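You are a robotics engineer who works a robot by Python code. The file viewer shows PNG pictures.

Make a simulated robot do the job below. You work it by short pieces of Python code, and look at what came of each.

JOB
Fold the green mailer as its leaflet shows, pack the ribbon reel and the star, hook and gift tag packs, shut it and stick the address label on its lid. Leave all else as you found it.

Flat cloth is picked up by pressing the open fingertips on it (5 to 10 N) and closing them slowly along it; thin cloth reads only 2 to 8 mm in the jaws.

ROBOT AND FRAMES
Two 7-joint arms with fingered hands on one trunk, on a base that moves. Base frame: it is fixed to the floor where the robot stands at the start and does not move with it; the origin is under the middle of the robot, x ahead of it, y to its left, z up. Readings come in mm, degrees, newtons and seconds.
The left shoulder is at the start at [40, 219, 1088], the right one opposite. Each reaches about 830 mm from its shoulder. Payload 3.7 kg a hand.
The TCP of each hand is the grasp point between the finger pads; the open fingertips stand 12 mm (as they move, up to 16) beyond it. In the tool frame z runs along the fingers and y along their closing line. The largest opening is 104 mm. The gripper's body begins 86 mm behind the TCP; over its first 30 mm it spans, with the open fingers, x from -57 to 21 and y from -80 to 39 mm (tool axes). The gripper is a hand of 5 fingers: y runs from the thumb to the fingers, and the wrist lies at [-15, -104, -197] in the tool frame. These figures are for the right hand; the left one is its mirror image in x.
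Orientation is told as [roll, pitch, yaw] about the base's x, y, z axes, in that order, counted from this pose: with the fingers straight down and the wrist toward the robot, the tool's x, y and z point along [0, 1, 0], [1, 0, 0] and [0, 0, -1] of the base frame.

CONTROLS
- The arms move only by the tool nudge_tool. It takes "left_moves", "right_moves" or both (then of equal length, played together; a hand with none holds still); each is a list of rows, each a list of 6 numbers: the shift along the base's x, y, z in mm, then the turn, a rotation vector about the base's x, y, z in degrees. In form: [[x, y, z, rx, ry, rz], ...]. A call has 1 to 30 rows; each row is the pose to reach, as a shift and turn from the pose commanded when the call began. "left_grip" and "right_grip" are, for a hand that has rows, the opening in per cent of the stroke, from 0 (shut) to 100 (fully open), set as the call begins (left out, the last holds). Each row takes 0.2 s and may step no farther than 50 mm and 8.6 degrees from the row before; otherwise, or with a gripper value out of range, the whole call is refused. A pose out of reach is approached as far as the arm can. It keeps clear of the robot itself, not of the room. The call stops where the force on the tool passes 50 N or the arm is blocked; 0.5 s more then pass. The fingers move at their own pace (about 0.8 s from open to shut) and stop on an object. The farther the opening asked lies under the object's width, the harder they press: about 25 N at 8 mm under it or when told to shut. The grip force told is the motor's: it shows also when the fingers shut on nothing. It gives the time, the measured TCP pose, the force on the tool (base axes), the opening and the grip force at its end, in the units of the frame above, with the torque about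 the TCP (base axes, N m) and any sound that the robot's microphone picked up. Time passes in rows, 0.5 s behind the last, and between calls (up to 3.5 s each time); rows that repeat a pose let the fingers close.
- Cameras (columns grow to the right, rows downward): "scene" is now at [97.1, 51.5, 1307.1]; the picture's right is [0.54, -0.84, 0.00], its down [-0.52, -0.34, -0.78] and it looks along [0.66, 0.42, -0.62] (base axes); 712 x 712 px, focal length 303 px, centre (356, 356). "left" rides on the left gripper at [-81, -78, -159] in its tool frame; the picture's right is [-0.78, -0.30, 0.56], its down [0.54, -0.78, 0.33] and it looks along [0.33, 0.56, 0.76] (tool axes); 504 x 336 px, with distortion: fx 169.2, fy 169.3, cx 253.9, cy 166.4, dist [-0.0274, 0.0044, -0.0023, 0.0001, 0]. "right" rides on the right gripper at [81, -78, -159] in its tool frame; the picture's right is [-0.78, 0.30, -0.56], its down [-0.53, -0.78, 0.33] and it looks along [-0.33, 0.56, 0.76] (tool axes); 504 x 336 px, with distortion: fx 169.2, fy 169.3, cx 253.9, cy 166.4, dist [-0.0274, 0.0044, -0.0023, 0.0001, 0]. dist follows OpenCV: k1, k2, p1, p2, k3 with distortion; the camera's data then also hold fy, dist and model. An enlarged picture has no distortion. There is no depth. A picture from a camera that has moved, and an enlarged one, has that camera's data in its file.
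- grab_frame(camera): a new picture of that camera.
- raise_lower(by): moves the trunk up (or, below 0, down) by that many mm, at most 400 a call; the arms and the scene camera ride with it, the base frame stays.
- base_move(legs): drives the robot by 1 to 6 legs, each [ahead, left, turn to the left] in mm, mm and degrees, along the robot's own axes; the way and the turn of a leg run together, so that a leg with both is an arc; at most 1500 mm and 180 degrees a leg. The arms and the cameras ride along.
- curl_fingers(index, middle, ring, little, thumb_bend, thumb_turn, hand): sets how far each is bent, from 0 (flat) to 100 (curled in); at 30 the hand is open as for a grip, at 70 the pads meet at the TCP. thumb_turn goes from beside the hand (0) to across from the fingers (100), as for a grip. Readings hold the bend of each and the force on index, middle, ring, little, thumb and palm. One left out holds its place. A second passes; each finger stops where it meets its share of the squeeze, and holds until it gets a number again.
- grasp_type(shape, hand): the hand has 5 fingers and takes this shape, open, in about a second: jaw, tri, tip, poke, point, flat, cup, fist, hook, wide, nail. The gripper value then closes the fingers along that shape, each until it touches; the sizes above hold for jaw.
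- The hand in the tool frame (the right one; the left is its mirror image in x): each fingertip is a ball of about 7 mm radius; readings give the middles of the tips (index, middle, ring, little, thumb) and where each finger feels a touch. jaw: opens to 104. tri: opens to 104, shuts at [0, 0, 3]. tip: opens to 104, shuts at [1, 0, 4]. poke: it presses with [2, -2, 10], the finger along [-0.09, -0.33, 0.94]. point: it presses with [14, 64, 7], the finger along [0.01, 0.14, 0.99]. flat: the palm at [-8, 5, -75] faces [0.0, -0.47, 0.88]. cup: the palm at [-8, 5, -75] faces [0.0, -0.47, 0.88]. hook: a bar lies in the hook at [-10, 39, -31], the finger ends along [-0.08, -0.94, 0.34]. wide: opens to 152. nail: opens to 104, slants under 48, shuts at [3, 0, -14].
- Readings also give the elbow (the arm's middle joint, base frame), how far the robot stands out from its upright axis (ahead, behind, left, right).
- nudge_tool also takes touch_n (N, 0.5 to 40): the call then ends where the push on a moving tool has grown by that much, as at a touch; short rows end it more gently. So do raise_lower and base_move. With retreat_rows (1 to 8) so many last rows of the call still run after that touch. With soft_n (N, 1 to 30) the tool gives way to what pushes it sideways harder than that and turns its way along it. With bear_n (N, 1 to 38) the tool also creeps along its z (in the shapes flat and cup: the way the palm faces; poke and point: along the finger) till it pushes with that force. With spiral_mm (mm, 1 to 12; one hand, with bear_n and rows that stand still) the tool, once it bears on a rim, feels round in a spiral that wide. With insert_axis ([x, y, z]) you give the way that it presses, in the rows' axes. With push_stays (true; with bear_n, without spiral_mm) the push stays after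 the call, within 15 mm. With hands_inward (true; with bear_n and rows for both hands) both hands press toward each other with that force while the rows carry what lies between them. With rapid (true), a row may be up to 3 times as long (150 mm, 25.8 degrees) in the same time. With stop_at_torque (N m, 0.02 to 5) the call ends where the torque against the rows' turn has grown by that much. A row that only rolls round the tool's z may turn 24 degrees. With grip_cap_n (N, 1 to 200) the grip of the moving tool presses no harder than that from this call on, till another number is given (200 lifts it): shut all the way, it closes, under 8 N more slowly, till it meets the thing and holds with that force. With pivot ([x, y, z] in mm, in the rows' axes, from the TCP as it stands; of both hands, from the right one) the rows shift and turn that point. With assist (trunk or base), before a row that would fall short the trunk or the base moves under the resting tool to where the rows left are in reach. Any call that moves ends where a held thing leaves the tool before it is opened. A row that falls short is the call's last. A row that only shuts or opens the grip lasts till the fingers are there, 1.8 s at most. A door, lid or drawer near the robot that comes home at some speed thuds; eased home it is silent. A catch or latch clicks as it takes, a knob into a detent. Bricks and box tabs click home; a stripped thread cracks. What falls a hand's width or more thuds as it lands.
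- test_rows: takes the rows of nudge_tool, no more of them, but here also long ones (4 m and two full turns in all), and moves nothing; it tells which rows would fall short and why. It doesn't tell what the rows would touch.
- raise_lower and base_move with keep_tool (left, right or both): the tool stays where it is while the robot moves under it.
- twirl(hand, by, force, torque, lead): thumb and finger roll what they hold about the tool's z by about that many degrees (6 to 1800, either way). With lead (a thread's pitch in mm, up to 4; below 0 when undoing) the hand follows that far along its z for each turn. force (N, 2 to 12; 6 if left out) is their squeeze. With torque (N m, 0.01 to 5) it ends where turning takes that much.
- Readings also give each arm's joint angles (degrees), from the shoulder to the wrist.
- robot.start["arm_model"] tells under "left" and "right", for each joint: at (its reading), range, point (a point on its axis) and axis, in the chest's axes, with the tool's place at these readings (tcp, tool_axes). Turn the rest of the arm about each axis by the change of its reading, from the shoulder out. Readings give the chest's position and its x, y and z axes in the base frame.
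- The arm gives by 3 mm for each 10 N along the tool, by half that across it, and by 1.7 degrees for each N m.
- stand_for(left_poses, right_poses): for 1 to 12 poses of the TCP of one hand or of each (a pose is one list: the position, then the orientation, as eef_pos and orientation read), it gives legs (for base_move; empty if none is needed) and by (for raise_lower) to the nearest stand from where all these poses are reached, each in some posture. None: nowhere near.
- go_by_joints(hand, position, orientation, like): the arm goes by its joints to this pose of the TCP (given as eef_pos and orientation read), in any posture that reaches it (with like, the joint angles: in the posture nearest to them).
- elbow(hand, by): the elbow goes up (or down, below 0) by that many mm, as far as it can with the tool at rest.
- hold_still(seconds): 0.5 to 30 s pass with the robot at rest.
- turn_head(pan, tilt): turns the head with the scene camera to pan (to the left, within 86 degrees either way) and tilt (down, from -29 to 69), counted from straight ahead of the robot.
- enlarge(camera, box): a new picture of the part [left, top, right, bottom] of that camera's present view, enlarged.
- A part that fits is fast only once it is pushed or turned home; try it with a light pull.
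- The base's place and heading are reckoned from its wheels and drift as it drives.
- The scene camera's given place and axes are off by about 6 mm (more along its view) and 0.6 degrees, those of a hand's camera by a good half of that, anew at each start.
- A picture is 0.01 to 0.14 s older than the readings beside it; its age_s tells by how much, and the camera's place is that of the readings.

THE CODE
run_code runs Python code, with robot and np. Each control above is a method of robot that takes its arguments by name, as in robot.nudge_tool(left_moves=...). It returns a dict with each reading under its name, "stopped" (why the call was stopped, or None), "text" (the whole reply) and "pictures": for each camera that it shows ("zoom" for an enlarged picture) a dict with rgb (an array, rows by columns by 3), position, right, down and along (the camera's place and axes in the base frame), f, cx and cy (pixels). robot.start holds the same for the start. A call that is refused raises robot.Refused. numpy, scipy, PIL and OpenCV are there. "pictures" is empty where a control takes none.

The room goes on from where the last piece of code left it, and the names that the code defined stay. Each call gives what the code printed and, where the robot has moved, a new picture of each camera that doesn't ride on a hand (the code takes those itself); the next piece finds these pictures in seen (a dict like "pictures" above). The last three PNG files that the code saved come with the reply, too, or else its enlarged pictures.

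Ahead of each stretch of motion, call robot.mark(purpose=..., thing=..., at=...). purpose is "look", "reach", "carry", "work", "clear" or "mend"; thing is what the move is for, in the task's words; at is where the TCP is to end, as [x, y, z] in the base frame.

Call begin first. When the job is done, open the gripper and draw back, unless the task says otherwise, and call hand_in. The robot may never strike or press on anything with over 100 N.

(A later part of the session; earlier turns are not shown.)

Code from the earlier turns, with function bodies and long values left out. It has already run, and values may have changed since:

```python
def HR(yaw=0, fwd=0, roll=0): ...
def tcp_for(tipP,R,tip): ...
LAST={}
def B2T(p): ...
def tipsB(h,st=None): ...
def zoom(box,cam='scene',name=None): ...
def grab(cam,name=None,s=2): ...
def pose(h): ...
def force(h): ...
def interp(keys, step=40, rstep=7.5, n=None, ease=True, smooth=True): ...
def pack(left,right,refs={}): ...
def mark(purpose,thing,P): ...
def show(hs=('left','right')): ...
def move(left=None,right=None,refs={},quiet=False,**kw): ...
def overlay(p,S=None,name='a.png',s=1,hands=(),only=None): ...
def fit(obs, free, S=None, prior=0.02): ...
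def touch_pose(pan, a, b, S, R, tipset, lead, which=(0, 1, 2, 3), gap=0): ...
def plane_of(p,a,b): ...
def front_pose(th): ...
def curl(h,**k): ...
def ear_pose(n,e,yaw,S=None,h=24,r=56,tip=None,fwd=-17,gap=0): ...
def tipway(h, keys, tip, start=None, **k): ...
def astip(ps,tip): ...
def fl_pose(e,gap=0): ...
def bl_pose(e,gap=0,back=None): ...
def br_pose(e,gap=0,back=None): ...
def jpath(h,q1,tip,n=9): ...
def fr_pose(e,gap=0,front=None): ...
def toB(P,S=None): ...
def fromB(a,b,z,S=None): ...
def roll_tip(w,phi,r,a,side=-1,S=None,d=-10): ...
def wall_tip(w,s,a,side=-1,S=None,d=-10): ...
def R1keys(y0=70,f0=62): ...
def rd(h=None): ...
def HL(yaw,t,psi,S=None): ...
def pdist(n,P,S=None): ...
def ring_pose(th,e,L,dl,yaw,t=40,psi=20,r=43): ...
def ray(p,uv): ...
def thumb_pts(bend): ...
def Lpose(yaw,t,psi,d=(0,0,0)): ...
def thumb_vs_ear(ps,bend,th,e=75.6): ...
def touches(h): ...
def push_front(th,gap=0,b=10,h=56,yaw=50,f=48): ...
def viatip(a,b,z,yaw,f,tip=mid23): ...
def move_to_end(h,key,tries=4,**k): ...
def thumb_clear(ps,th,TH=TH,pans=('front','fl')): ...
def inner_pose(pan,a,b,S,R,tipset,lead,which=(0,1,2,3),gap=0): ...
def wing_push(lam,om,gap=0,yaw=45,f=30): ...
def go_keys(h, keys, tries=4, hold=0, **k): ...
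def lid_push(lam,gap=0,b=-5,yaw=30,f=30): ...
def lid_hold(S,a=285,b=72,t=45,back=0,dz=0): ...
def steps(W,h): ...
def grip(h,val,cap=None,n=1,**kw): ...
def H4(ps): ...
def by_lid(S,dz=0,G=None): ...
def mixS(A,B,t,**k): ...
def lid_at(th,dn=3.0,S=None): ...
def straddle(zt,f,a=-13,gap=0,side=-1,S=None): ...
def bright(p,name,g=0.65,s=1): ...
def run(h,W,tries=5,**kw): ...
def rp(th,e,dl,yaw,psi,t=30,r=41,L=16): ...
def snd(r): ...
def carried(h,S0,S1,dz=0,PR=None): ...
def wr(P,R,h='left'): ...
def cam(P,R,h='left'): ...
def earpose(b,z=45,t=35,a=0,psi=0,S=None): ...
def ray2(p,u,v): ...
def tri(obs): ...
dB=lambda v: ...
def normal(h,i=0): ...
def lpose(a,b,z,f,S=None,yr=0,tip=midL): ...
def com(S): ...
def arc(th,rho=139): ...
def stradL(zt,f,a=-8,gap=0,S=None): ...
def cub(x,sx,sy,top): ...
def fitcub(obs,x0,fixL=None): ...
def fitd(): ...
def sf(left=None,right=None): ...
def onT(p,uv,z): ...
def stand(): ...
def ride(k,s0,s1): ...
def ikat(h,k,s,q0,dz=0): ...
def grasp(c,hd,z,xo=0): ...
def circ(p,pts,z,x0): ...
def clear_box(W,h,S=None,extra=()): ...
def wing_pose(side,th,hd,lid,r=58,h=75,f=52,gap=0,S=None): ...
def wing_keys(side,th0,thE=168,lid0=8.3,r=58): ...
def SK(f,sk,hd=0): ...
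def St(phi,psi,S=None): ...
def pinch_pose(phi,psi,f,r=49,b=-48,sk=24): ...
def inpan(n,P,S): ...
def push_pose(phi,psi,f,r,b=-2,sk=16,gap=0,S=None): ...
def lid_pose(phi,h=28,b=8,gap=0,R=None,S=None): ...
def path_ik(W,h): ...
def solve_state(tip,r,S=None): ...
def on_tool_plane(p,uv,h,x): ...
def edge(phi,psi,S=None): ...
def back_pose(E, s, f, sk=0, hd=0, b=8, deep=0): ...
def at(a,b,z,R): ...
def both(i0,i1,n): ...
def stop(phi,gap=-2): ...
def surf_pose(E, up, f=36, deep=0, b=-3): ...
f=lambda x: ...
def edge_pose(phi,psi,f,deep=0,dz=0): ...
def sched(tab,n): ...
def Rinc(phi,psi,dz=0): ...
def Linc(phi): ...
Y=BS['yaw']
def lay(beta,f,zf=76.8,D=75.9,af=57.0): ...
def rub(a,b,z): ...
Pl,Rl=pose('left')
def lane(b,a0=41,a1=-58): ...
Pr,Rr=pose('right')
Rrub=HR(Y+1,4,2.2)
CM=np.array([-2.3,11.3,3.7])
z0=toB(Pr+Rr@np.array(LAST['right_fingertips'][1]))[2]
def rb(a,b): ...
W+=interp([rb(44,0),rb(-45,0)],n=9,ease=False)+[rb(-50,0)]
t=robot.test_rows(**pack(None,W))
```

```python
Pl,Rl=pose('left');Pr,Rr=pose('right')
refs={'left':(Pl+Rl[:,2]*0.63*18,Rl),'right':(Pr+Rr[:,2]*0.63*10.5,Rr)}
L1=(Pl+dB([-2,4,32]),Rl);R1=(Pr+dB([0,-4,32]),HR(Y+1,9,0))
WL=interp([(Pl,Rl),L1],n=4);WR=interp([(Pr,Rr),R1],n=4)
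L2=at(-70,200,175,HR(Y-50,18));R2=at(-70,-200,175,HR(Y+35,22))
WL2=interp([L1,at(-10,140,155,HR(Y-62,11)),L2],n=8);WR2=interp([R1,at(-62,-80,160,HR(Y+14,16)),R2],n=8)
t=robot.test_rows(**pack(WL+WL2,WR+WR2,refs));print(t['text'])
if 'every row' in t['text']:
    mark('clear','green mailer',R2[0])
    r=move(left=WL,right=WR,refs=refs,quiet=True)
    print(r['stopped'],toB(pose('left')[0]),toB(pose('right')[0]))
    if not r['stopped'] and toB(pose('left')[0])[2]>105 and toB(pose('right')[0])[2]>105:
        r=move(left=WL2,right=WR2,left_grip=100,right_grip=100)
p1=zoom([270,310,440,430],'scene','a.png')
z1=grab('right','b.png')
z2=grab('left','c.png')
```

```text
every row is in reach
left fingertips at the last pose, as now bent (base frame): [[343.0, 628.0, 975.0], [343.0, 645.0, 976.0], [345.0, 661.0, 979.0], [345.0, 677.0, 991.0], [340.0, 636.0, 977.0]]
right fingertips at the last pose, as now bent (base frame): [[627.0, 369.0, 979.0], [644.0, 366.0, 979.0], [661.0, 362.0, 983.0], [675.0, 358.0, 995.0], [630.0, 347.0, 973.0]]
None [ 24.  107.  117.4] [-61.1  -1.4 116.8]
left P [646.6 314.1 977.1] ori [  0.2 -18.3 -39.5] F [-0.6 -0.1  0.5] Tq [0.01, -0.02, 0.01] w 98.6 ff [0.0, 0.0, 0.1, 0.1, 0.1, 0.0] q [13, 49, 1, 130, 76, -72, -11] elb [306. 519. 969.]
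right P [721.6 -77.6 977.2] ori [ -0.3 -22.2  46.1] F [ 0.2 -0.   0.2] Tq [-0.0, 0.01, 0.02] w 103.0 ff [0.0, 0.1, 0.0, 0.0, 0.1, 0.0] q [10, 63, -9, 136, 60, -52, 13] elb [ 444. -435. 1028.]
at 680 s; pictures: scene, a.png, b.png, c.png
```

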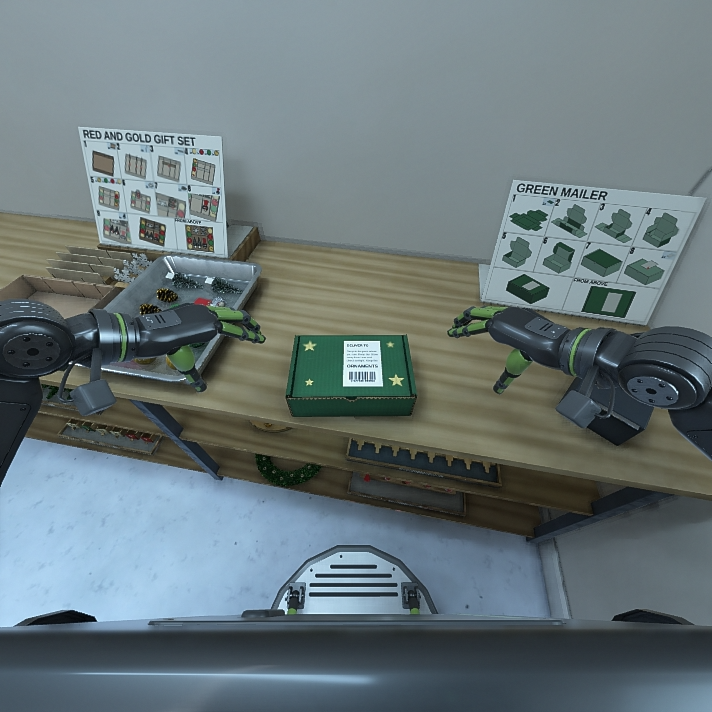

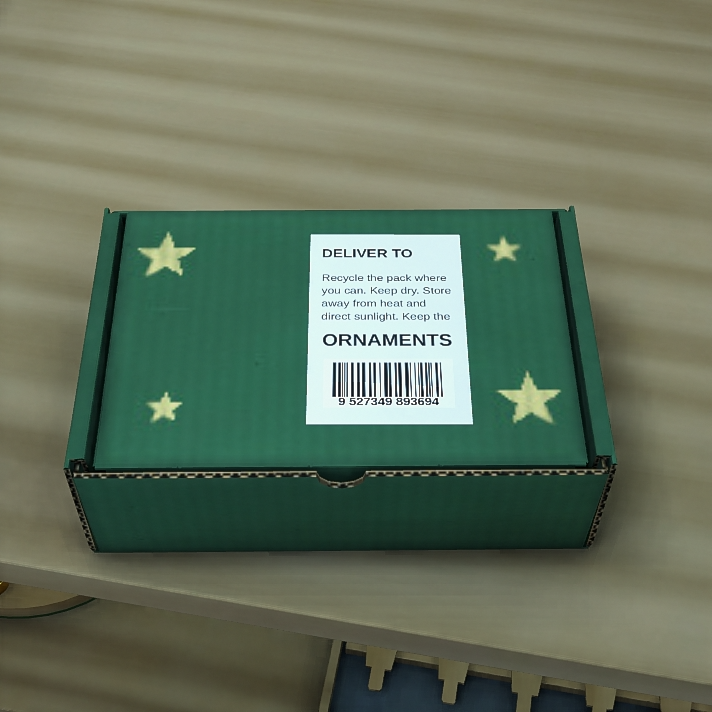

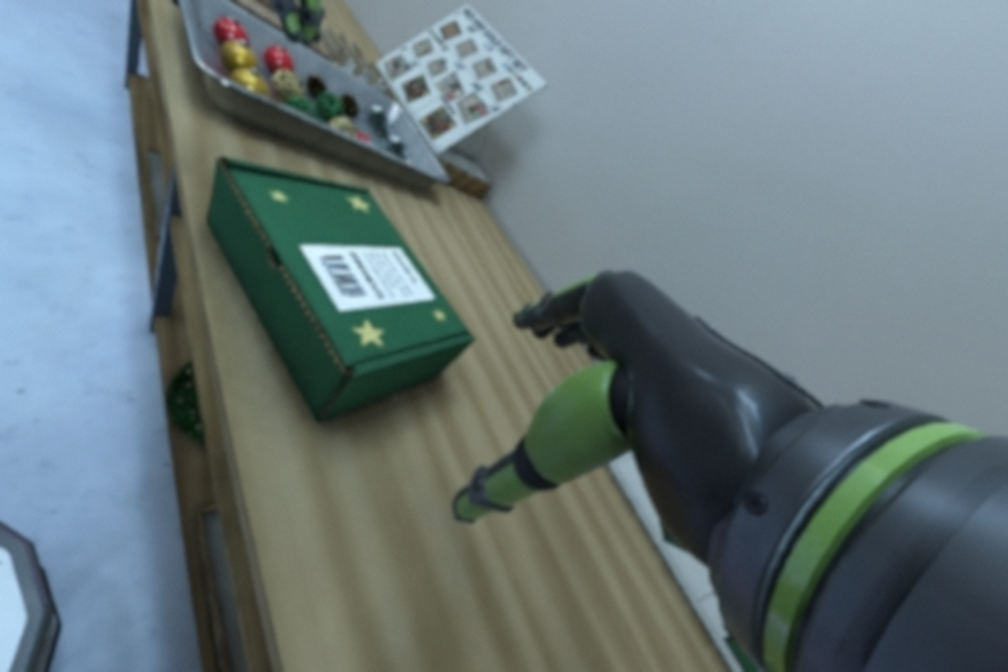

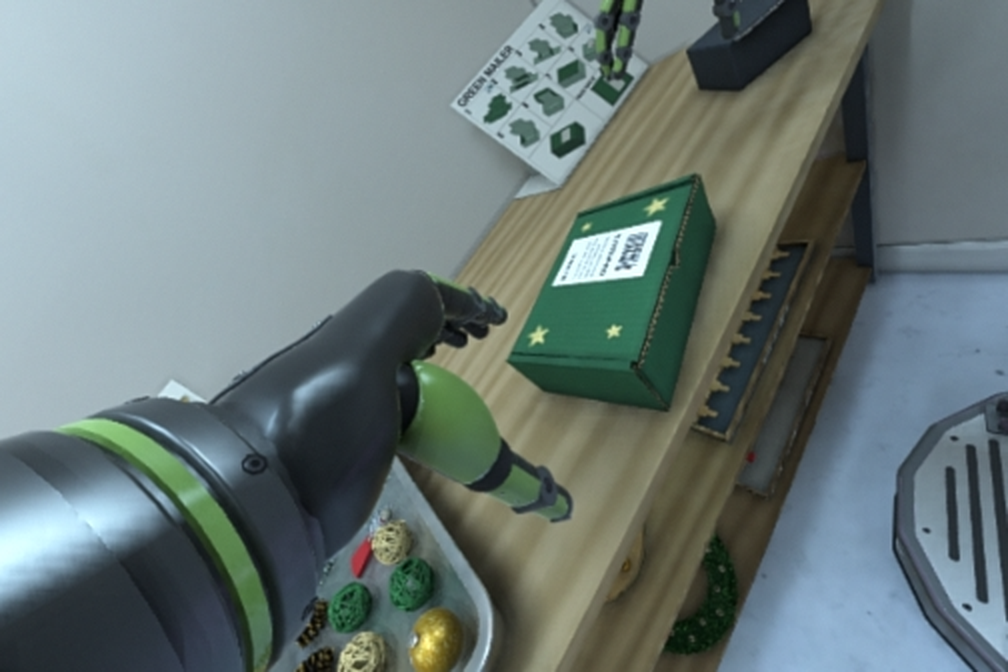

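```python
z1=zoom([490,175,700,330],'scene','a.png')
z2=zoom([240,75,375,215],'left','b.png')
from PIL import Image
s0=robot.start['pictures']['scene']['rgb']
Image.fromarray(np.array(s0,dtype=np.uint8)).save('c.png')
```

```text
at 680 s; pictures: a.png, b.png, c.png
```

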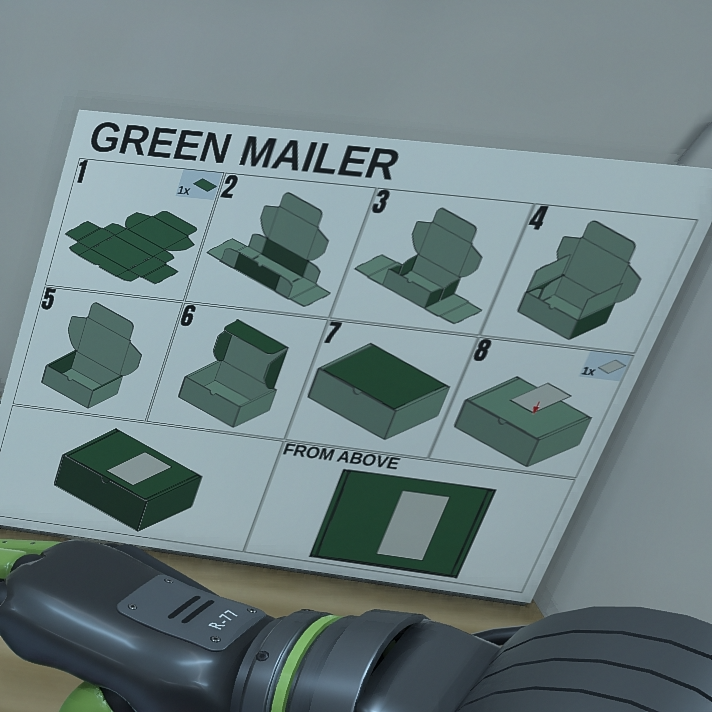

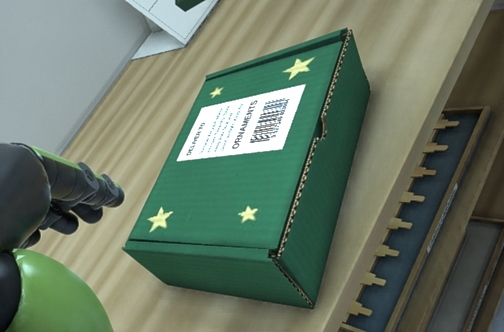

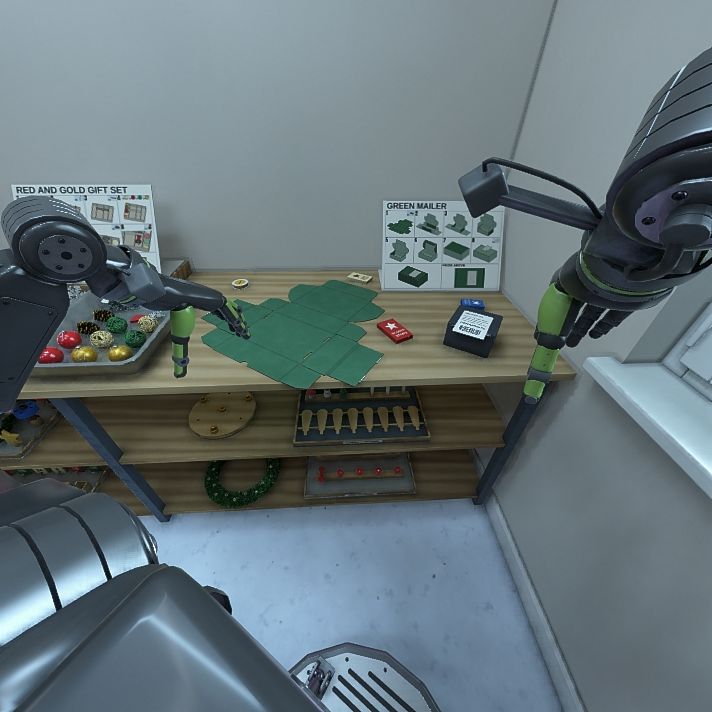

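Request:
hand_in()

```text
Handed in.
```

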